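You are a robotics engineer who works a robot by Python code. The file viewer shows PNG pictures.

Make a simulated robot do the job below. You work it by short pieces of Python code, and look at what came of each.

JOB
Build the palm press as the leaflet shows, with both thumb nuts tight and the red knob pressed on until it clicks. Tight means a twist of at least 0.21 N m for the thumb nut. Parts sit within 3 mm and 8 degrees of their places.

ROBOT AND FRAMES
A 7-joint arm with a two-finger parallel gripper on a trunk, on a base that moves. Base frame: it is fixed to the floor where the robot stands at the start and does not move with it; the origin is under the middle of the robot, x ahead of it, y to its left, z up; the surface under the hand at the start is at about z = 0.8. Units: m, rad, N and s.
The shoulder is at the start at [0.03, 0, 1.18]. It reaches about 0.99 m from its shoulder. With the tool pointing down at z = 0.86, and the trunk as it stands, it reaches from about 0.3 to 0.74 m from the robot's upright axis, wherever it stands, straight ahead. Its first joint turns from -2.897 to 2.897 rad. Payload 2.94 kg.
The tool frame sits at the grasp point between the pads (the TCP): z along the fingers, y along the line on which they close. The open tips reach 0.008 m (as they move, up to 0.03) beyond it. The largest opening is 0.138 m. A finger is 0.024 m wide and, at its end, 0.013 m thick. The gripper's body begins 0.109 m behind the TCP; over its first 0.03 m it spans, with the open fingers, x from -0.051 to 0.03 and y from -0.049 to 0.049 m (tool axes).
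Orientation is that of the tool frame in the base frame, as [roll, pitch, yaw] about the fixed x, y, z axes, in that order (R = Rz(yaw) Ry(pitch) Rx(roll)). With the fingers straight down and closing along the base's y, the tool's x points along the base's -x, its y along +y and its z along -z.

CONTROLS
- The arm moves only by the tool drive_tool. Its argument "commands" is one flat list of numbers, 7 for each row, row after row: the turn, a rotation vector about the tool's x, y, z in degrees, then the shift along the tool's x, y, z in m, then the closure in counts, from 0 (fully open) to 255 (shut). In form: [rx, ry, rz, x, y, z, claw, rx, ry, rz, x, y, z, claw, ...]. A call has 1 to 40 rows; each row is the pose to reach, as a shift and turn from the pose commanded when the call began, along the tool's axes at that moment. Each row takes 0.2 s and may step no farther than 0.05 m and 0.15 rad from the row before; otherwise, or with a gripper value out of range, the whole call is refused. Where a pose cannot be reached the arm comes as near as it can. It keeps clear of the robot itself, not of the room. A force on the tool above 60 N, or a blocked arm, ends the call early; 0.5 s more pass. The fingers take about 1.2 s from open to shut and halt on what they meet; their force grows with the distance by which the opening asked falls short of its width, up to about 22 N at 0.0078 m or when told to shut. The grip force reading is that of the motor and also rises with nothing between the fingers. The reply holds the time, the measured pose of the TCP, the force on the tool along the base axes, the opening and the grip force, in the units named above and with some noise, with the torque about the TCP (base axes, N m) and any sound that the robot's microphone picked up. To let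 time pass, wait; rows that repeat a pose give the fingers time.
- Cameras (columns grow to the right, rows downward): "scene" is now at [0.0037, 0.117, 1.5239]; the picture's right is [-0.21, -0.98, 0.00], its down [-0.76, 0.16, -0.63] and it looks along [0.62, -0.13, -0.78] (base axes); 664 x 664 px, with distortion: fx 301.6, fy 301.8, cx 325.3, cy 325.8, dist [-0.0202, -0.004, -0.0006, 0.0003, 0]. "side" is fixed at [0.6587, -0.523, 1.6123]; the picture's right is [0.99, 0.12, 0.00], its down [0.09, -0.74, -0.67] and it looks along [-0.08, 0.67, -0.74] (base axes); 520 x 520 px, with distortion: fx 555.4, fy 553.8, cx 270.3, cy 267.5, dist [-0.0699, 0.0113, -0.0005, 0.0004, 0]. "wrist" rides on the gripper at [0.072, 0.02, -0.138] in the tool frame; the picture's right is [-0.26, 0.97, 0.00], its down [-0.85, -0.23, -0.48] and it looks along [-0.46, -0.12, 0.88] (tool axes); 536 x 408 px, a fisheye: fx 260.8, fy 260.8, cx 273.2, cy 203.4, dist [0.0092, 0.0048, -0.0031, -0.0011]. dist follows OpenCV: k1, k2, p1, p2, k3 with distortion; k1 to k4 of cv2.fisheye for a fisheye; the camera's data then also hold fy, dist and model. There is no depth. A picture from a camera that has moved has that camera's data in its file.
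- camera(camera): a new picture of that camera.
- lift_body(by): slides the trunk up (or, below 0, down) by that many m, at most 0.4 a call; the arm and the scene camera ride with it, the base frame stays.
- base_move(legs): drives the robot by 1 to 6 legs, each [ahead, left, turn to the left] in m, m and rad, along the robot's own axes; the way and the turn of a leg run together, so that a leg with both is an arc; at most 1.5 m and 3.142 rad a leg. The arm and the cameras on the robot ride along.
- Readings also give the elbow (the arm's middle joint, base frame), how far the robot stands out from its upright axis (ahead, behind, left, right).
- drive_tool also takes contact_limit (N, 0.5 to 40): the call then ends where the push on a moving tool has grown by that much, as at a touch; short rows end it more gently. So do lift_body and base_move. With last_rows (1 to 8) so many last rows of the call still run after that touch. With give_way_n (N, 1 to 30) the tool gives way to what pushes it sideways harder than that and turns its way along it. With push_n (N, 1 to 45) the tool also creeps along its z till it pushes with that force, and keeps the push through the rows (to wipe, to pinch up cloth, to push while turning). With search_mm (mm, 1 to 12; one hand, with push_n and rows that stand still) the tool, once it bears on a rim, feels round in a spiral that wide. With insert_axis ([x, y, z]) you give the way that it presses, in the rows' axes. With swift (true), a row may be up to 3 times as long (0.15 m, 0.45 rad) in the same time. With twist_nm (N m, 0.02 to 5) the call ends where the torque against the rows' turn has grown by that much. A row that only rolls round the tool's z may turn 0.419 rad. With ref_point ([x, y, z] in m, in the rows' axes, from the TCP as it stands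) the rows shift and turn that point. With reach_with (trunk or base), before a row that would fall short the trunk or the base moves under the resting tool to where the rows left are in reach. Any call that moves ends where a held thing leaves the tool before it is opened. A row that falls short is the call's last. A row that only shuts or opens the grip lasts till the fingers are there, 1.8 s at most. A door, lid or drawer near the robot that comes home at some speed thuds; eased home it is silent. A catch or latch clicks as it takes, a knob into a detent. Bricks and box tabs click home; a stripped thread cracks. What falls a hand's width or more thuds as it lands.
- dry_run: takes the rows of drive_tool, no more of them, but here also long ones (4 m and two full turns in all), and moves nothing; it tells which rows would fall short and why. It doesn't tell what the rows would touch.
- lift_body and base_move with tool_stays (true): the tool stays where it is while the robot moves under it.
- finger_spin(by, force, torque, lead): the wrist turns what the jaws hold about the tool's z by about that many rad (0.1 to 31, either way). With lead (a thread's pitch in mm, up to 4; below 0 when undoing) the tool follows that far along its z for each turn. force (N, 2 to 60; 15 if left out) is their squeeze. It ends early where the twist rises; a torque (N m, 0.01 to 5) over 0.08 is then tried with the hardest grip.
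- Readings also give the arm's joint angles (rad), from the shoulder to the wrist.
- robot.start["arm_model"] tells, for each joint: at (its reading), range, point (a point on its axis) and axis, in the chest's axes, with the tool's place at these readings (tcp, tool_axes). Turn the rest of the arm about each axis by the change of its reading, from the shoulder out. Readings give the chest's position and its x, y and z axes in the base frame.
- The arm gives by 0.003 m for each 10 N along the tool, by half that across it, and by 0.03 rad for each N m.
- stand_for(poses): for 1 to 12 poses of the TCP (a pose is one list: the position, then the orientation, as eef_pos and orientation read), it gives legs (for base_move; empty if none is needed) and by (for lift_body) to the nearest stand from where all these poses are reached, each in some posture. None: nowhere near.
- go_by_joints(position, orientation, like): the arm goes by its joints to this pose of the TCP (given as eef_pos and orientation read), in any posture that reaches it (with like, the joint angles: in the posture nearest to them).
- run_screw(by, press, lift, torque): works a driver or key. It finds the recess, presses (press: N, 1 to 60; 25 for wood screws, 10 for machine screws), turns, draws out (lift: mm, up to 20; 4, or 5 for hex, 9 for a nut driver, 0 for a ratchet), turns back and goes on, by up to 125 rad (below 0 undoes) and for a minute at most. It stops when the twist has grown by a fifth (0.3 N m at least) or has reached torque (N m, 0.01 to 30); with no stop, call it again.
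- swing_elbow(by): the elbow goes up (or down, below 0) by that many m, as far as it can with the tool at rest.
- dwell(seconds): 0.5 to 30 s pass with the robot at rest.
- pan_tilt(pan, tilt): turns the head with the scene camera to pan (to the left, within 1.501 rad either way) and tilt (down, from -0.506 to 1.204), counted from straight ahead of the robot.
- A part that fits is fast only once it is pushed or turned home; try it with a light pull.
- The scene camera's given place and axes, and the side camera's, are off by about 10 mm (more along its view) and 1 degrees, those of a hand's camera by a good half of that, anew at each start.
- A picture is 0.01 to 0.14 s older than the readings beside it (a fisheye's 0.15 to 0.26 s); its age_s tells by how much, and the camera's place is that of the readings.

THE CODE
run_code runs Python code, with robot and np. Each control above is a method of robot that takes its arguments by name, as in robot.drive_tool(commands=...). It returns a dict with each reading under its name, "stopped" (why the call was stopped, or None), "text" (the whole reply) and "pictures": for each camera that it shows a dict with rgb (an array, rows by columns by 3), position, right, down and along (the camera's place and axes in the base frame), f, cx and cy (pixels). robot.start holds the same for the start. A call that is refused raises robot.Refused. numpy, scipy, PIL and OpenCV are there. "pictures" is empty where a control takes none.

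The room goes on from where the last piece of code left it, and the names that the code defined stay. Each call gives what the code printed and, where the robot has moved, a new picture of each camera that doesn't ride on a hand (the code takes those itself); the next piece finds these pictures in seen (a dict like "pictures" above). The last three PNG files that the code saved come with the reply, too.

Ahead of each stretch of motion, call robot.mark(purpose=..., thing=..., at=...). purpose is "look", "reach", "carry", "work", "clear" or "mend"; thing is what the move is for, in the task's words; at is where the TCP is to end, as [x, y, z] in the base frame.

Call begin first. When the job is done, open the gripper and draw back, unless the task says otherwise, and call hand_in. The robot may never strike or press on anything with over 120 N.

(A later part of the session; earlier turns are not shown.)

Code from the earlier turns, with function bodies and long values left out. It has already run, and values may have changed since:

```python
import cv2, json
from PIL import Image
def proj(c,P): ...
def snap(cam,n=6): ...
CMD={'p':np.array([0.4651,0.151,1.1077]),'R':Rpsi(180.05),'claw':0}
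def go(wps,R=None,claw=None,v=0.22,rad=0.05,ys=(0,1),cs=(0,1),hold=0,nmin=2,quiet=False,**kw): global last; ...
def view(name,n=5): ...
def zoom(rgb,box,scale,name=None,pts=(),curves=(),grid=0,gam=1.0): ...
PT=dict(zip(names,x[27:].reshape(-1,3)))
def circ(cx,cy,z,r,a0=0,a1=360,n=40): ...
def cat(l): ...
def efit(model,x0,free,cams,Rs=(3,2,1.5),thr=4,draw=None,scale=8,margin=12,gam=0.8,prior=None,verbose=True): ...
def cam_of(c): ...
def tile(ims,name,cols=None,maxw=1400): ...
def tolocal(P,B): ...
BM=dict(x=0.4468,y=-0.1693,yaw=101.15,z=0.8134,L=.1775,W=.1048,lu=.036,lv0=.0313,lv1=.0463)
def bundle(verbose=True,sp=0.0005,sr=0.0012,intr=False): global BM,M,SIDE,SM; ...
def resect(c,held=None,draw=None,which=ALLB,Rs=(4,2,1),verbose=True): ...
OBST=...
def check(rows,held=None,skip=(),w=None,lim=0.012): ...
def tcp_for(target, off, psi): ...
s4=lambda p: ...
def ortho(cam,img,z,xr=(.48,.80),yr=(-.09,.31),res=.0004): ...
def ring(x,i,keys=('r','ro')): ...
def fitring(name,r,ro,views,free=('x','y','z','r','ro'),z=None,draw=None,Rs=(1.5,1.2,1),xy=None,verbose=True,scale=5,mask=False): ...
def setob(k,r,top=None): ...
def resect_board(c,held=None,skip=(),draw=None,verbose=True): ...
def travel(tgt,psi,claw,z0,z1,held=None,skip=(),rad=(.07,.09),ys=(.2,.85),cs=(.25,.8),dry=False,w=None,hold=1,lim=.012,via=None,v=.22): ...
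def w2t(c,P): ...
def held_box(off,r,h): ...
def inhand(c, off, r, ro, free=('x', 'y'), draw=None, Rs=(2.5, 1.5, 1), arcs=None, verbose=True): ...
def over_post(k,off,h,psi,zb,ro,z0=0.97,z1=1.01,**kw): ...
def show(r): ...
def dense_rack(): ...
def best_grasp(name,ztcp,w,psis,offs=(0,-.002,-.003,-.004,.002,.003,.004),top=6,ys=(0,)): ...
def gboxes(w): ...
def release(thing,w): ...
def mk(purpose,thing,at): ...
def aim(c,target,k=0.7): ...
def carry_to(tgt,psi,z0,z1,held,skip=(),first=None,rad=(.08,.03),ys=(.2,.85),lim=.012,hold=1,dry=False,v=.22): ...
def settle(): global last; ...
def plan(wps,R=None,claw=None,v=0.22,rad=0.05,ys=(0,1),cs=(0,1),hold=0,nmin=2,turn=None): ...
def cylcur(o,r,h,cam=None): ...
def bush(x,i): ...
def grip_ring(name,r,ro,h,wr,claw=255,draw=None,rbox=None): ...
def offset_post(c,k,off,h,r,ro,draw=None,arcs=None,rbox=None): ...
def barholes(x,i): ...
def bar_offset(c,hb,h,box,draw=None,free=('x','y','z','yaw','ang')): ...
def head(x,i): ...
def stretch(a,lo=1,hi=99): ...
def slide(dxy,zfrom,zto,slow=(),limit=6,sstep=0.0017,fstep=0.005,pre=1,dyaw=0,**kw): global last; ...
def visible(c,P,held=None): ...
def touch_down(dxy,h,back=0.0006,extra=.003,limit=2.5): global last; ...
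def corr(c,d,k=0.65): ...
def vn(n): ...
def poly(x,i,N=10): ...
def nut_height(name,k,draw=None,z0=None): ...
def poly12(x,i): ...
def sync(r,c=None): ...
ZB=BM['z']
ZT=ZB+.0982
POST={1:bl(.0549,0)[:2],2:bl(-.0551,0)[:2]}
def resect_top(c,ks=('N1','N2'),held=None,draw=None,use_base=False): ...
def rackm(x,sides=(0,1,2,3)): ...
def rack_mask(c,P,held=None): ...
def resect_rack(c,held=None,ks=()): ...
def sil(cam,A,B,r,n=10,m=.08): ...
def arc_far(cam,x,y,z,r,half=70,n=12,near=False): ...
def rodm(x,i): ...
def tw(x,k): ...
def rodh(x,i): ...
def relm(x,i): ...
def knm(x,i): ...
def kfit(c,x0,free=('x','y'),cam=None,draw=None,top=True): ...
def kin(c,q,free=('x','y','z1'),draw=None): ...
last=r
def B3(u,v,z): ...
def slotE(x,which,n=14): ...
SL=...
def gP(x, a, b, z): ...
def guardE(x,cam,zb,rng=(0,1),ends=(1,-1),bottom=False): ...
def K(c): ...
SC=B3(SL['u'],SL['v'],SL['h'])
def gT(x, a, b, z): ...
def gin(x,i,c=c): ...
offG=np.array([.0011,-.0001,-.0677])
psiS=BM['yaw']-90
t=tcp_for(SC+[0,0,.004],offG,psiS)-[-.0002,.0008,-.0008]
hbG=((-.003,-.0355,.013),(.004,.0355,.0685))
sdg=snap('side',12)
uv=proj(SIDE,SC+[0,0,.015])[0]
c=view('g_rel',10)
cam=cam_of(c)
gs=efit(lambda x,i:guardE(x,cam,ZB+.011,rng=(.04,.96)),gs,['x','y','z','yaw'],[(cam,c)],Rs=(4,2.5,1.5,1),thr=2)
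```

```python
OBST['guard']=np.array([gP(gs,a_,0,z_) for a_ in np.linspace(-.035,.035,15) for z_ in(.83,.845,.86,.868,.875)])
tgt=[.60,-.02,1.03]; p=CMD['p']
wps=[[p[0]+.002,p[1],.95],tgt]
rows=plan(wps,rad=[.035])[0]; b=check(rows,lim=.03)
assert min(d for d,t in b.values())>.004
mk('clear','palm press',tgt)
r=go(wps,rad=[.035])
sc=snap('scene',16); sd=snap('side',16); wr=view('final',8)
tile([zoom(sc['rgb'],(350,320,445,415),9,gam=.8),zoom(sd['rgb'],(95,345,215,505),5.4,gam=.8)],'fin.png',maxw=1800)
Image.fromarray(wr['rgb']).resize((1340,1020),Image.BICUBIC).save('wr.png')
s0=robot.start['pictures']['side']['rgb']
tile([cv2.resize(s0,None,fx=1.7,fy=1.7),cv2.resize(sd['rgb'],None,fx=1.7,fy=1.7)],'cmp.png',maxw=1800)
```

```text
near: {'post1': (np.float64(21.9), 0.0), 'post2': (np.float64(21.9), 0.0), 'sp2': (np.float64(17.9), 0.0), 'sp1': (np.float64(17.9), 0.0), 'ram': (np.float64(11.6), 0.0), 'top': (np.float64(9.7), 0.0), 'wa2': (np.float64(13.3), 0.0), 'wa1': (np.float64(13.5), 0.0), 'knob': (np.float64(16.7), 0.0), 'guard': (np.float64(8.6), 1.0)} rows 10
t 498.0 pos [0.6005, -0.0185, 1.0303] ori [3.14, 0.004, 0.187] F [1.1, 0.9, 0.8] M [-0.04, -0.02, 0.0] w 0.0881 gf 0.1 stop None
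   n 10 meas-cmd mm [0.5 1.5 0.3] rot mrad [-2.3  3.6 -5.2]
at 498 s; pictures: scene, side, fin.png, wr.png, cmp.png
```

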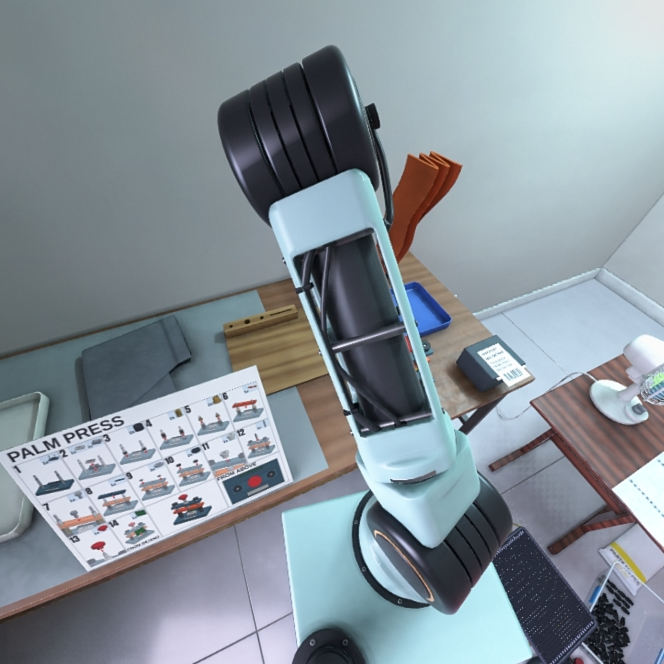

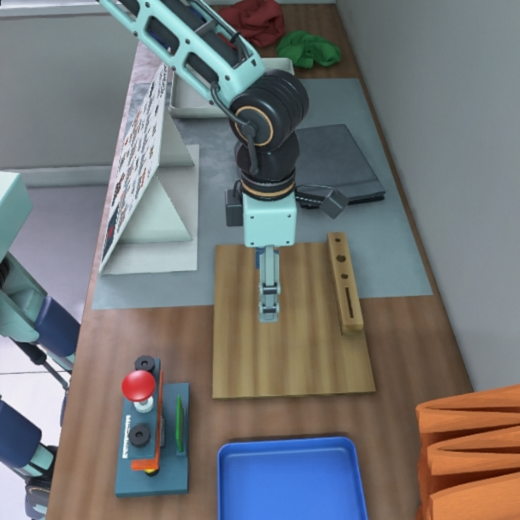

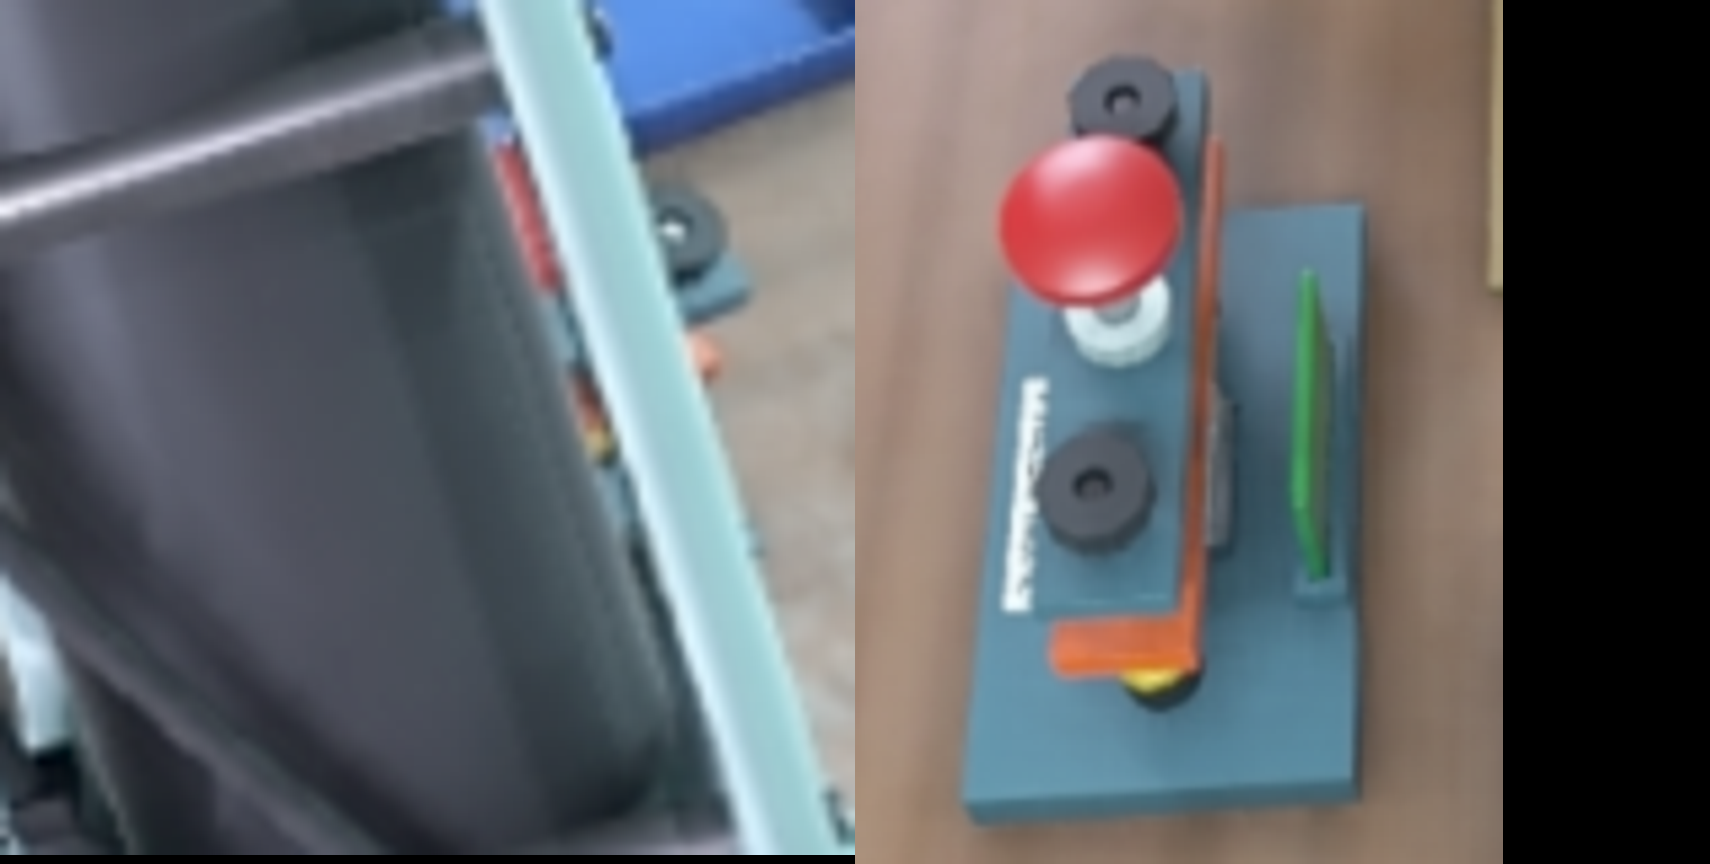

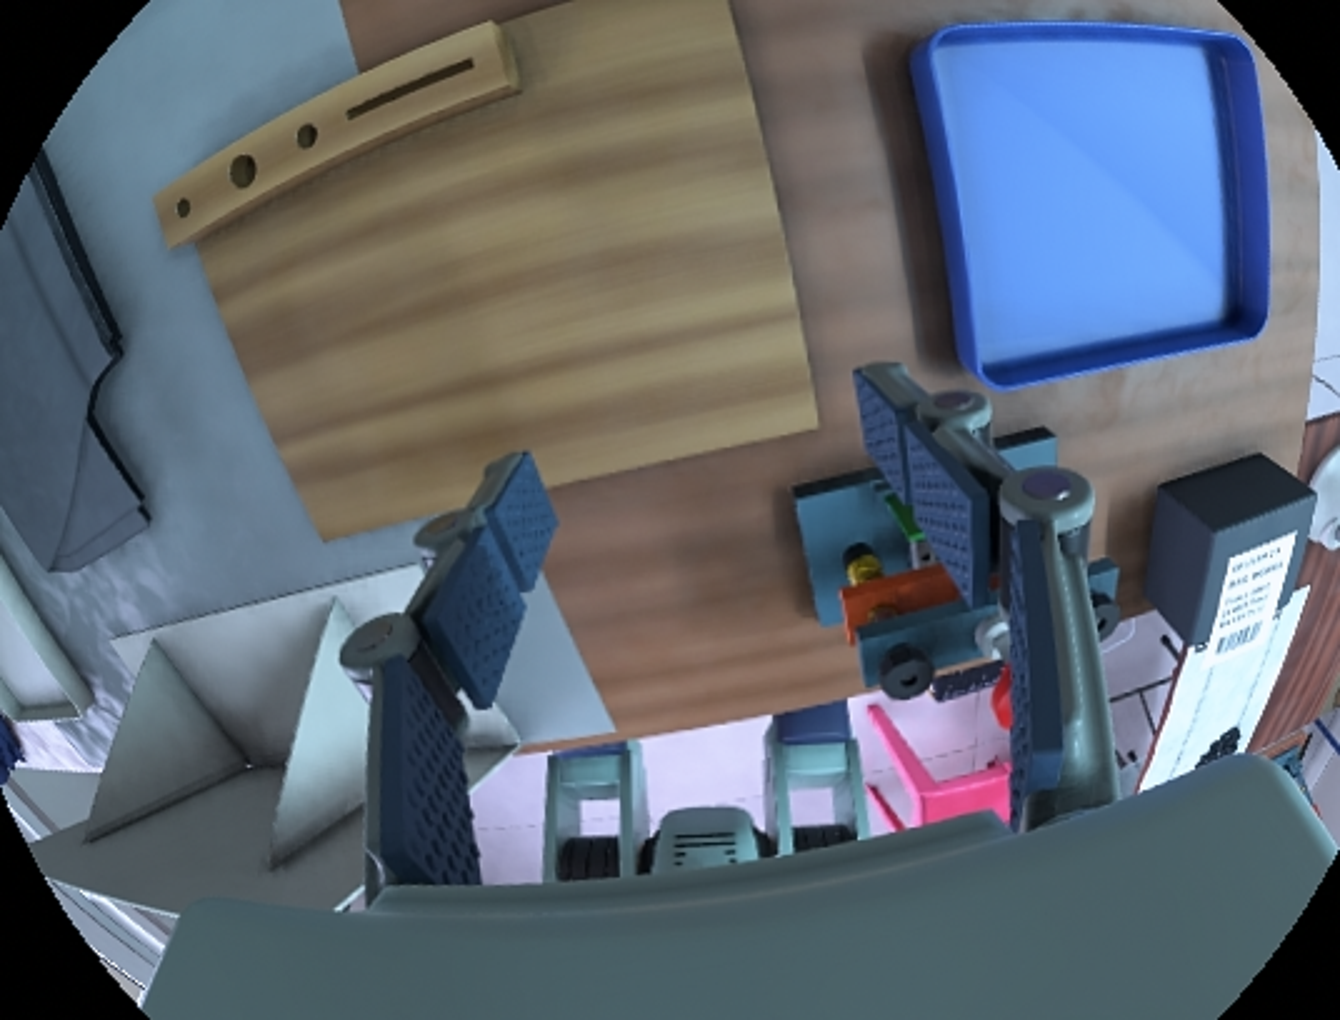

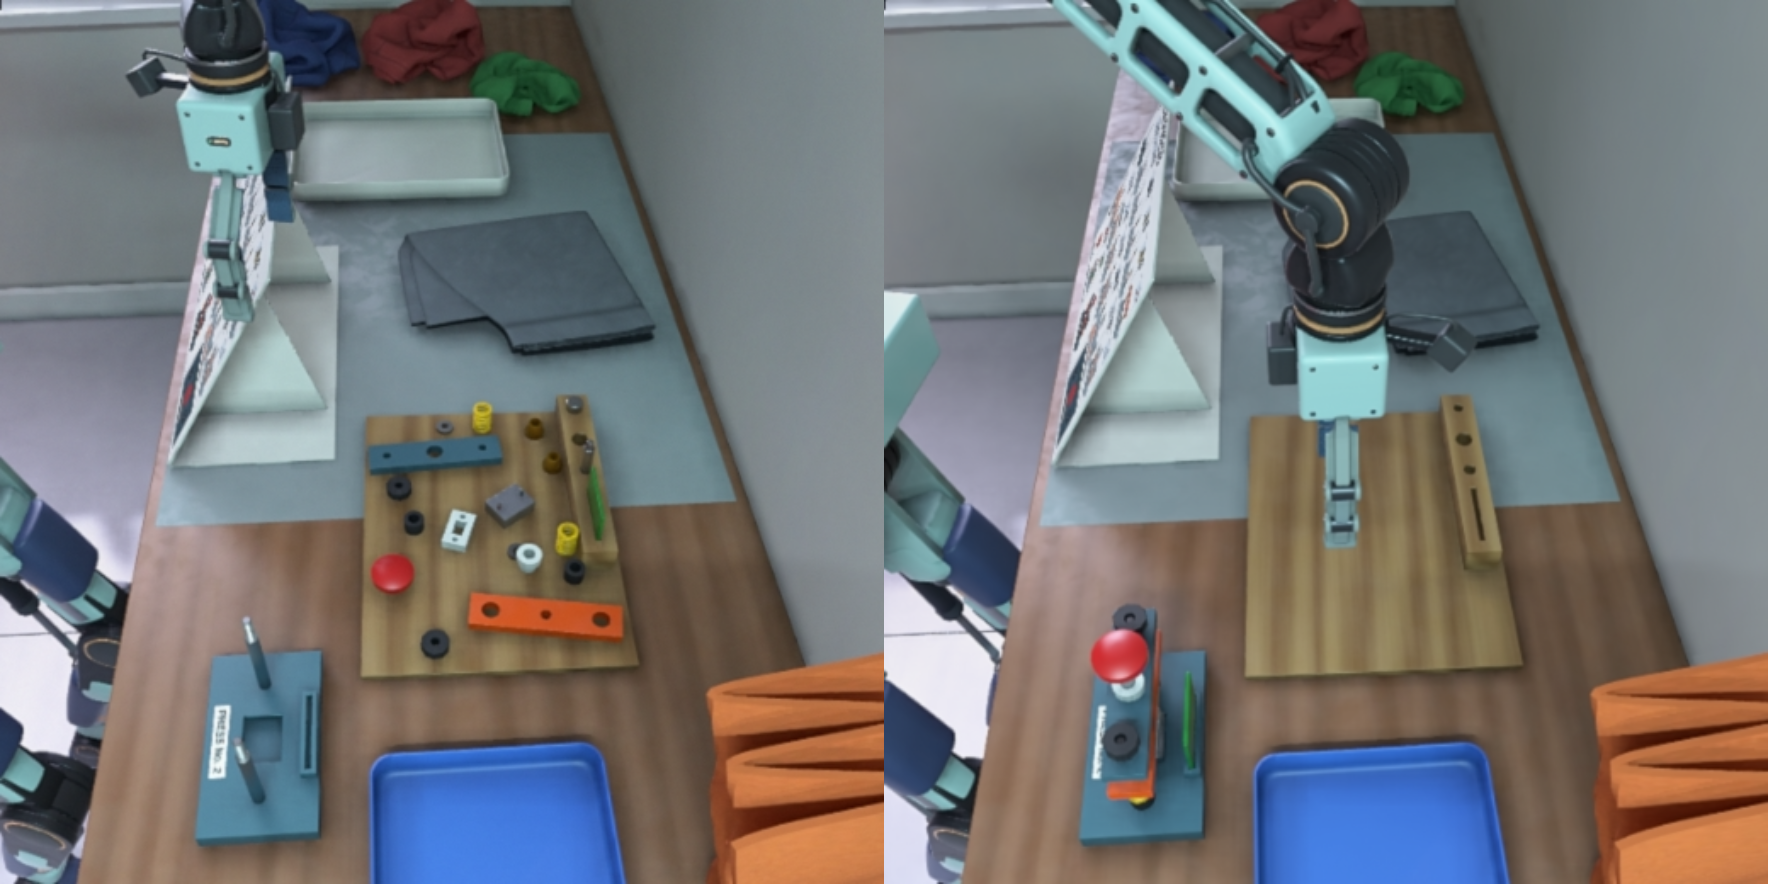

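```python
out={}
for nm,P0,r_ in(('N1',[*PT['N1'][:2],.933],.0042),('N2',[*PT['N2'][:2],.933],.0042),('knob',PT['KN']+[0,0,.001],.02194)):
    x=efit(lambda x,i:circ(x['x'],x['y'],x['z'],x['r'],n=48),dict(x=P0[0],y=P0[1],z=P0[2],r=r_),['x','y'],[(SIDE,sd)],Rs=(2,1.3,1),thr=2,verbose=False)
    out[nm]=tolocal(np.array([x['x'],x['y'],x['z']]),BM)[0]*1e3; print(nm,np.round(out[nm],2))
print('knob off the posts midpoint mm',np.round((out['knob']-(out['N1']+out['N2'])/2)[:2],2))
g=efit(lambda x,i:guardE(x,SIDE,ZB+.011,rng=(.04,.96)),gs,['x','y','yaw'],[(SIDE,sd)],Rs=(2,1.3,1),thr=2,verbose=False)
print('guard top local',np.round(tolocal(np.array([g['x'],g['y'],g['z']]),BM)[0]*1e3,2),'yaw',round(g['yaw']-BM['yaw'],2),'slot',SL['u']*1e3,SL['v']*1e3)
gray=lambda a:cv2.cvtColor(a,cv2.COLOR_RGB2GRAY).astype(np.float32)
print('base shift px',cv2.phaseCorrelate(gray(s0)[478:506,106:198],gray(sd['rgb'])[478:506,106:198])[0])
```

```text
N1 [ 55.83   0.41 115.34]
N2 [-54.55   0.64 115.34]
knob [ -2.    -1.46 153.72]
knob off the posts midpoint mm [-2.64 -1.99]
guard top local [ -1.72 -42.65  56.54] yaw -0.72 slot -0.489116359078097 -43.26693507947925
base shift px (-0.05635543374845753, 0.08131600093316216)
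at 498 s; pictures: none, as the robot has not moved
```

```python
hg=((-.003,-.0355,.013),(.004,.0355,.0685))
go_=vn('g_over'); resect(go_,held=hg,which=('end-','end+','back-','back+'))
gr=vn('g_rel'); kr=vn('knob_rel')
cams=[(cam_of(kr),kr),(cam_of(go_),go_),(SIDE,sd)]
def knm2(x,i):
    cam=cams[i][0]; X,Y,z1,z2,r=x['x'],x['y'],x['z'],x['z']-x['h'],x['r']
    if i==0: return circ(X,Y,z1,r,n=48)
    if i==1: return cat([arc_far(cam,X,Y,z1,r,65,20,near=True),arc_far(cam,X,Y,z2,r,65,20,near=True)]+sil(cam,[X,Y,z2],[X,Y,z1],r,4))
    return cat([arc_far(cam,X,Y,z1,r,80,24),arc_far(cam,X,Y,z2,r,80,24,near=True)])
kk=efit(knm2,dict(x=PT['KN'][0],y=PT['KN'][1],z=.9715,h=.008,r=.02194),['x','y','z','h'],cams,Rs=(3,2,1.2,1),thr=2,draw='kk.png',scale=7)
print('knob local',np.round(tolocal(np.array([kk['x'],kk['y'],kk['z']]),BM)[0]*1e3,2))
for i in range(3):
    k_=efit(lambda x,j:knm2(x,i),kk,['x','y'],[cams[i]],Rs=(2,1.2,1),thr=2,verbose=False); print(i,np.round(tolocal(np.array([k_['x'],k_['y'],k_['z']]),BM)[0]*1e3,2))
for v in(go_,gr):
    cam=cam_of(v)
    b=efit(lambda x,i:cat([arc_far(cam,x['x'],x['y'],x['z'],.01304,140,40,near=True),arc_far(cam,x['x'],x['y'],x['zb'],.01304,70,20,near=True)]),dict(x=PT['WB'][0],y=PT['WB'][1],z=.925,zb=ZT),['x','y','z','zb'],[(cam,v)],Rs=(3,2,1.2),thr=2,verbose=False)
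    print('bushing',np.round(tolocal(np.array([b['x'],b['y'],b['z']]),BM)[0]*1e3,2),'flange bottom',round((b['zb']-ZB)*1e3,1))
print('posts',[np.round(tolocal(np.r_[POST[k][:2],ZB],BM)[0]*1e3,2) for k in(1,2)],'BH',np.round(tolocal(PT['BH'],BM)[0]*1e3,2))
```

```text
resect dp [-0.18  0.08  0.17  0.    0.    0.44] tcp [ 0.4887 -0.163   0.8984] local mm [ -0.   -42.71  80.71] psi 10.8 tcp-cmd [ 0.3  1.3 -2. ]
{'x': 0.44827, 'y': -0.17199, 'z': 0.97085, 'h': 0.00765, 'r': 0.02194} mad px 0.203 n 128
knob local [ -1.11  -1.27 153.18]
0 [ -0.97  -1.48 153.18]
1 [ -1.28  -1.17 153.18]
2 [ -1.17  -1.17 153.18]
bushing [ -0.96  -0.37 106.88] flange bottom 98.0
bushing [ -0.95  -0.4  106.82] flange bottom 97.9
posts [array([54.9,  0. ,  0. ]), array([-55.1,  -0. ,   0. ])] BH [-0.72 -0.5  98.2 ]
at 498 s; pictures: kk.png
```

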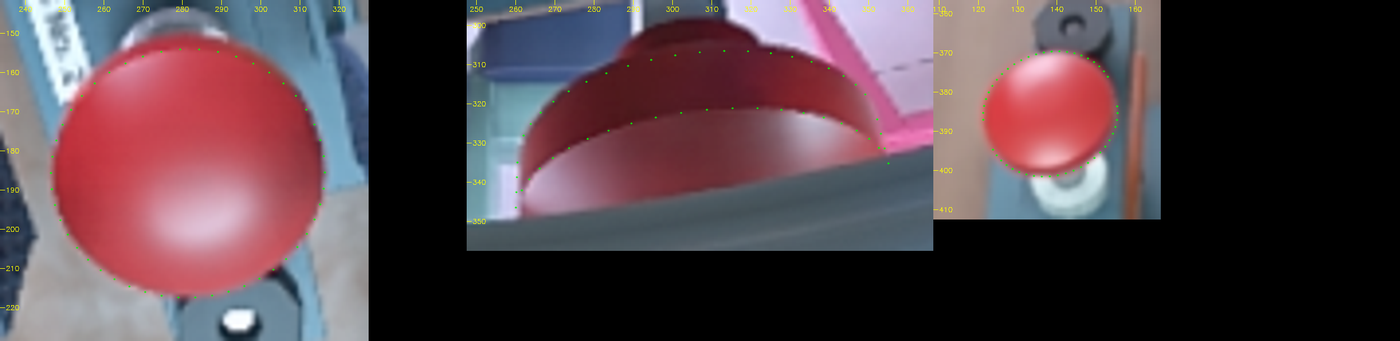

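Request:
hand_in()

```text
Handed in.
```

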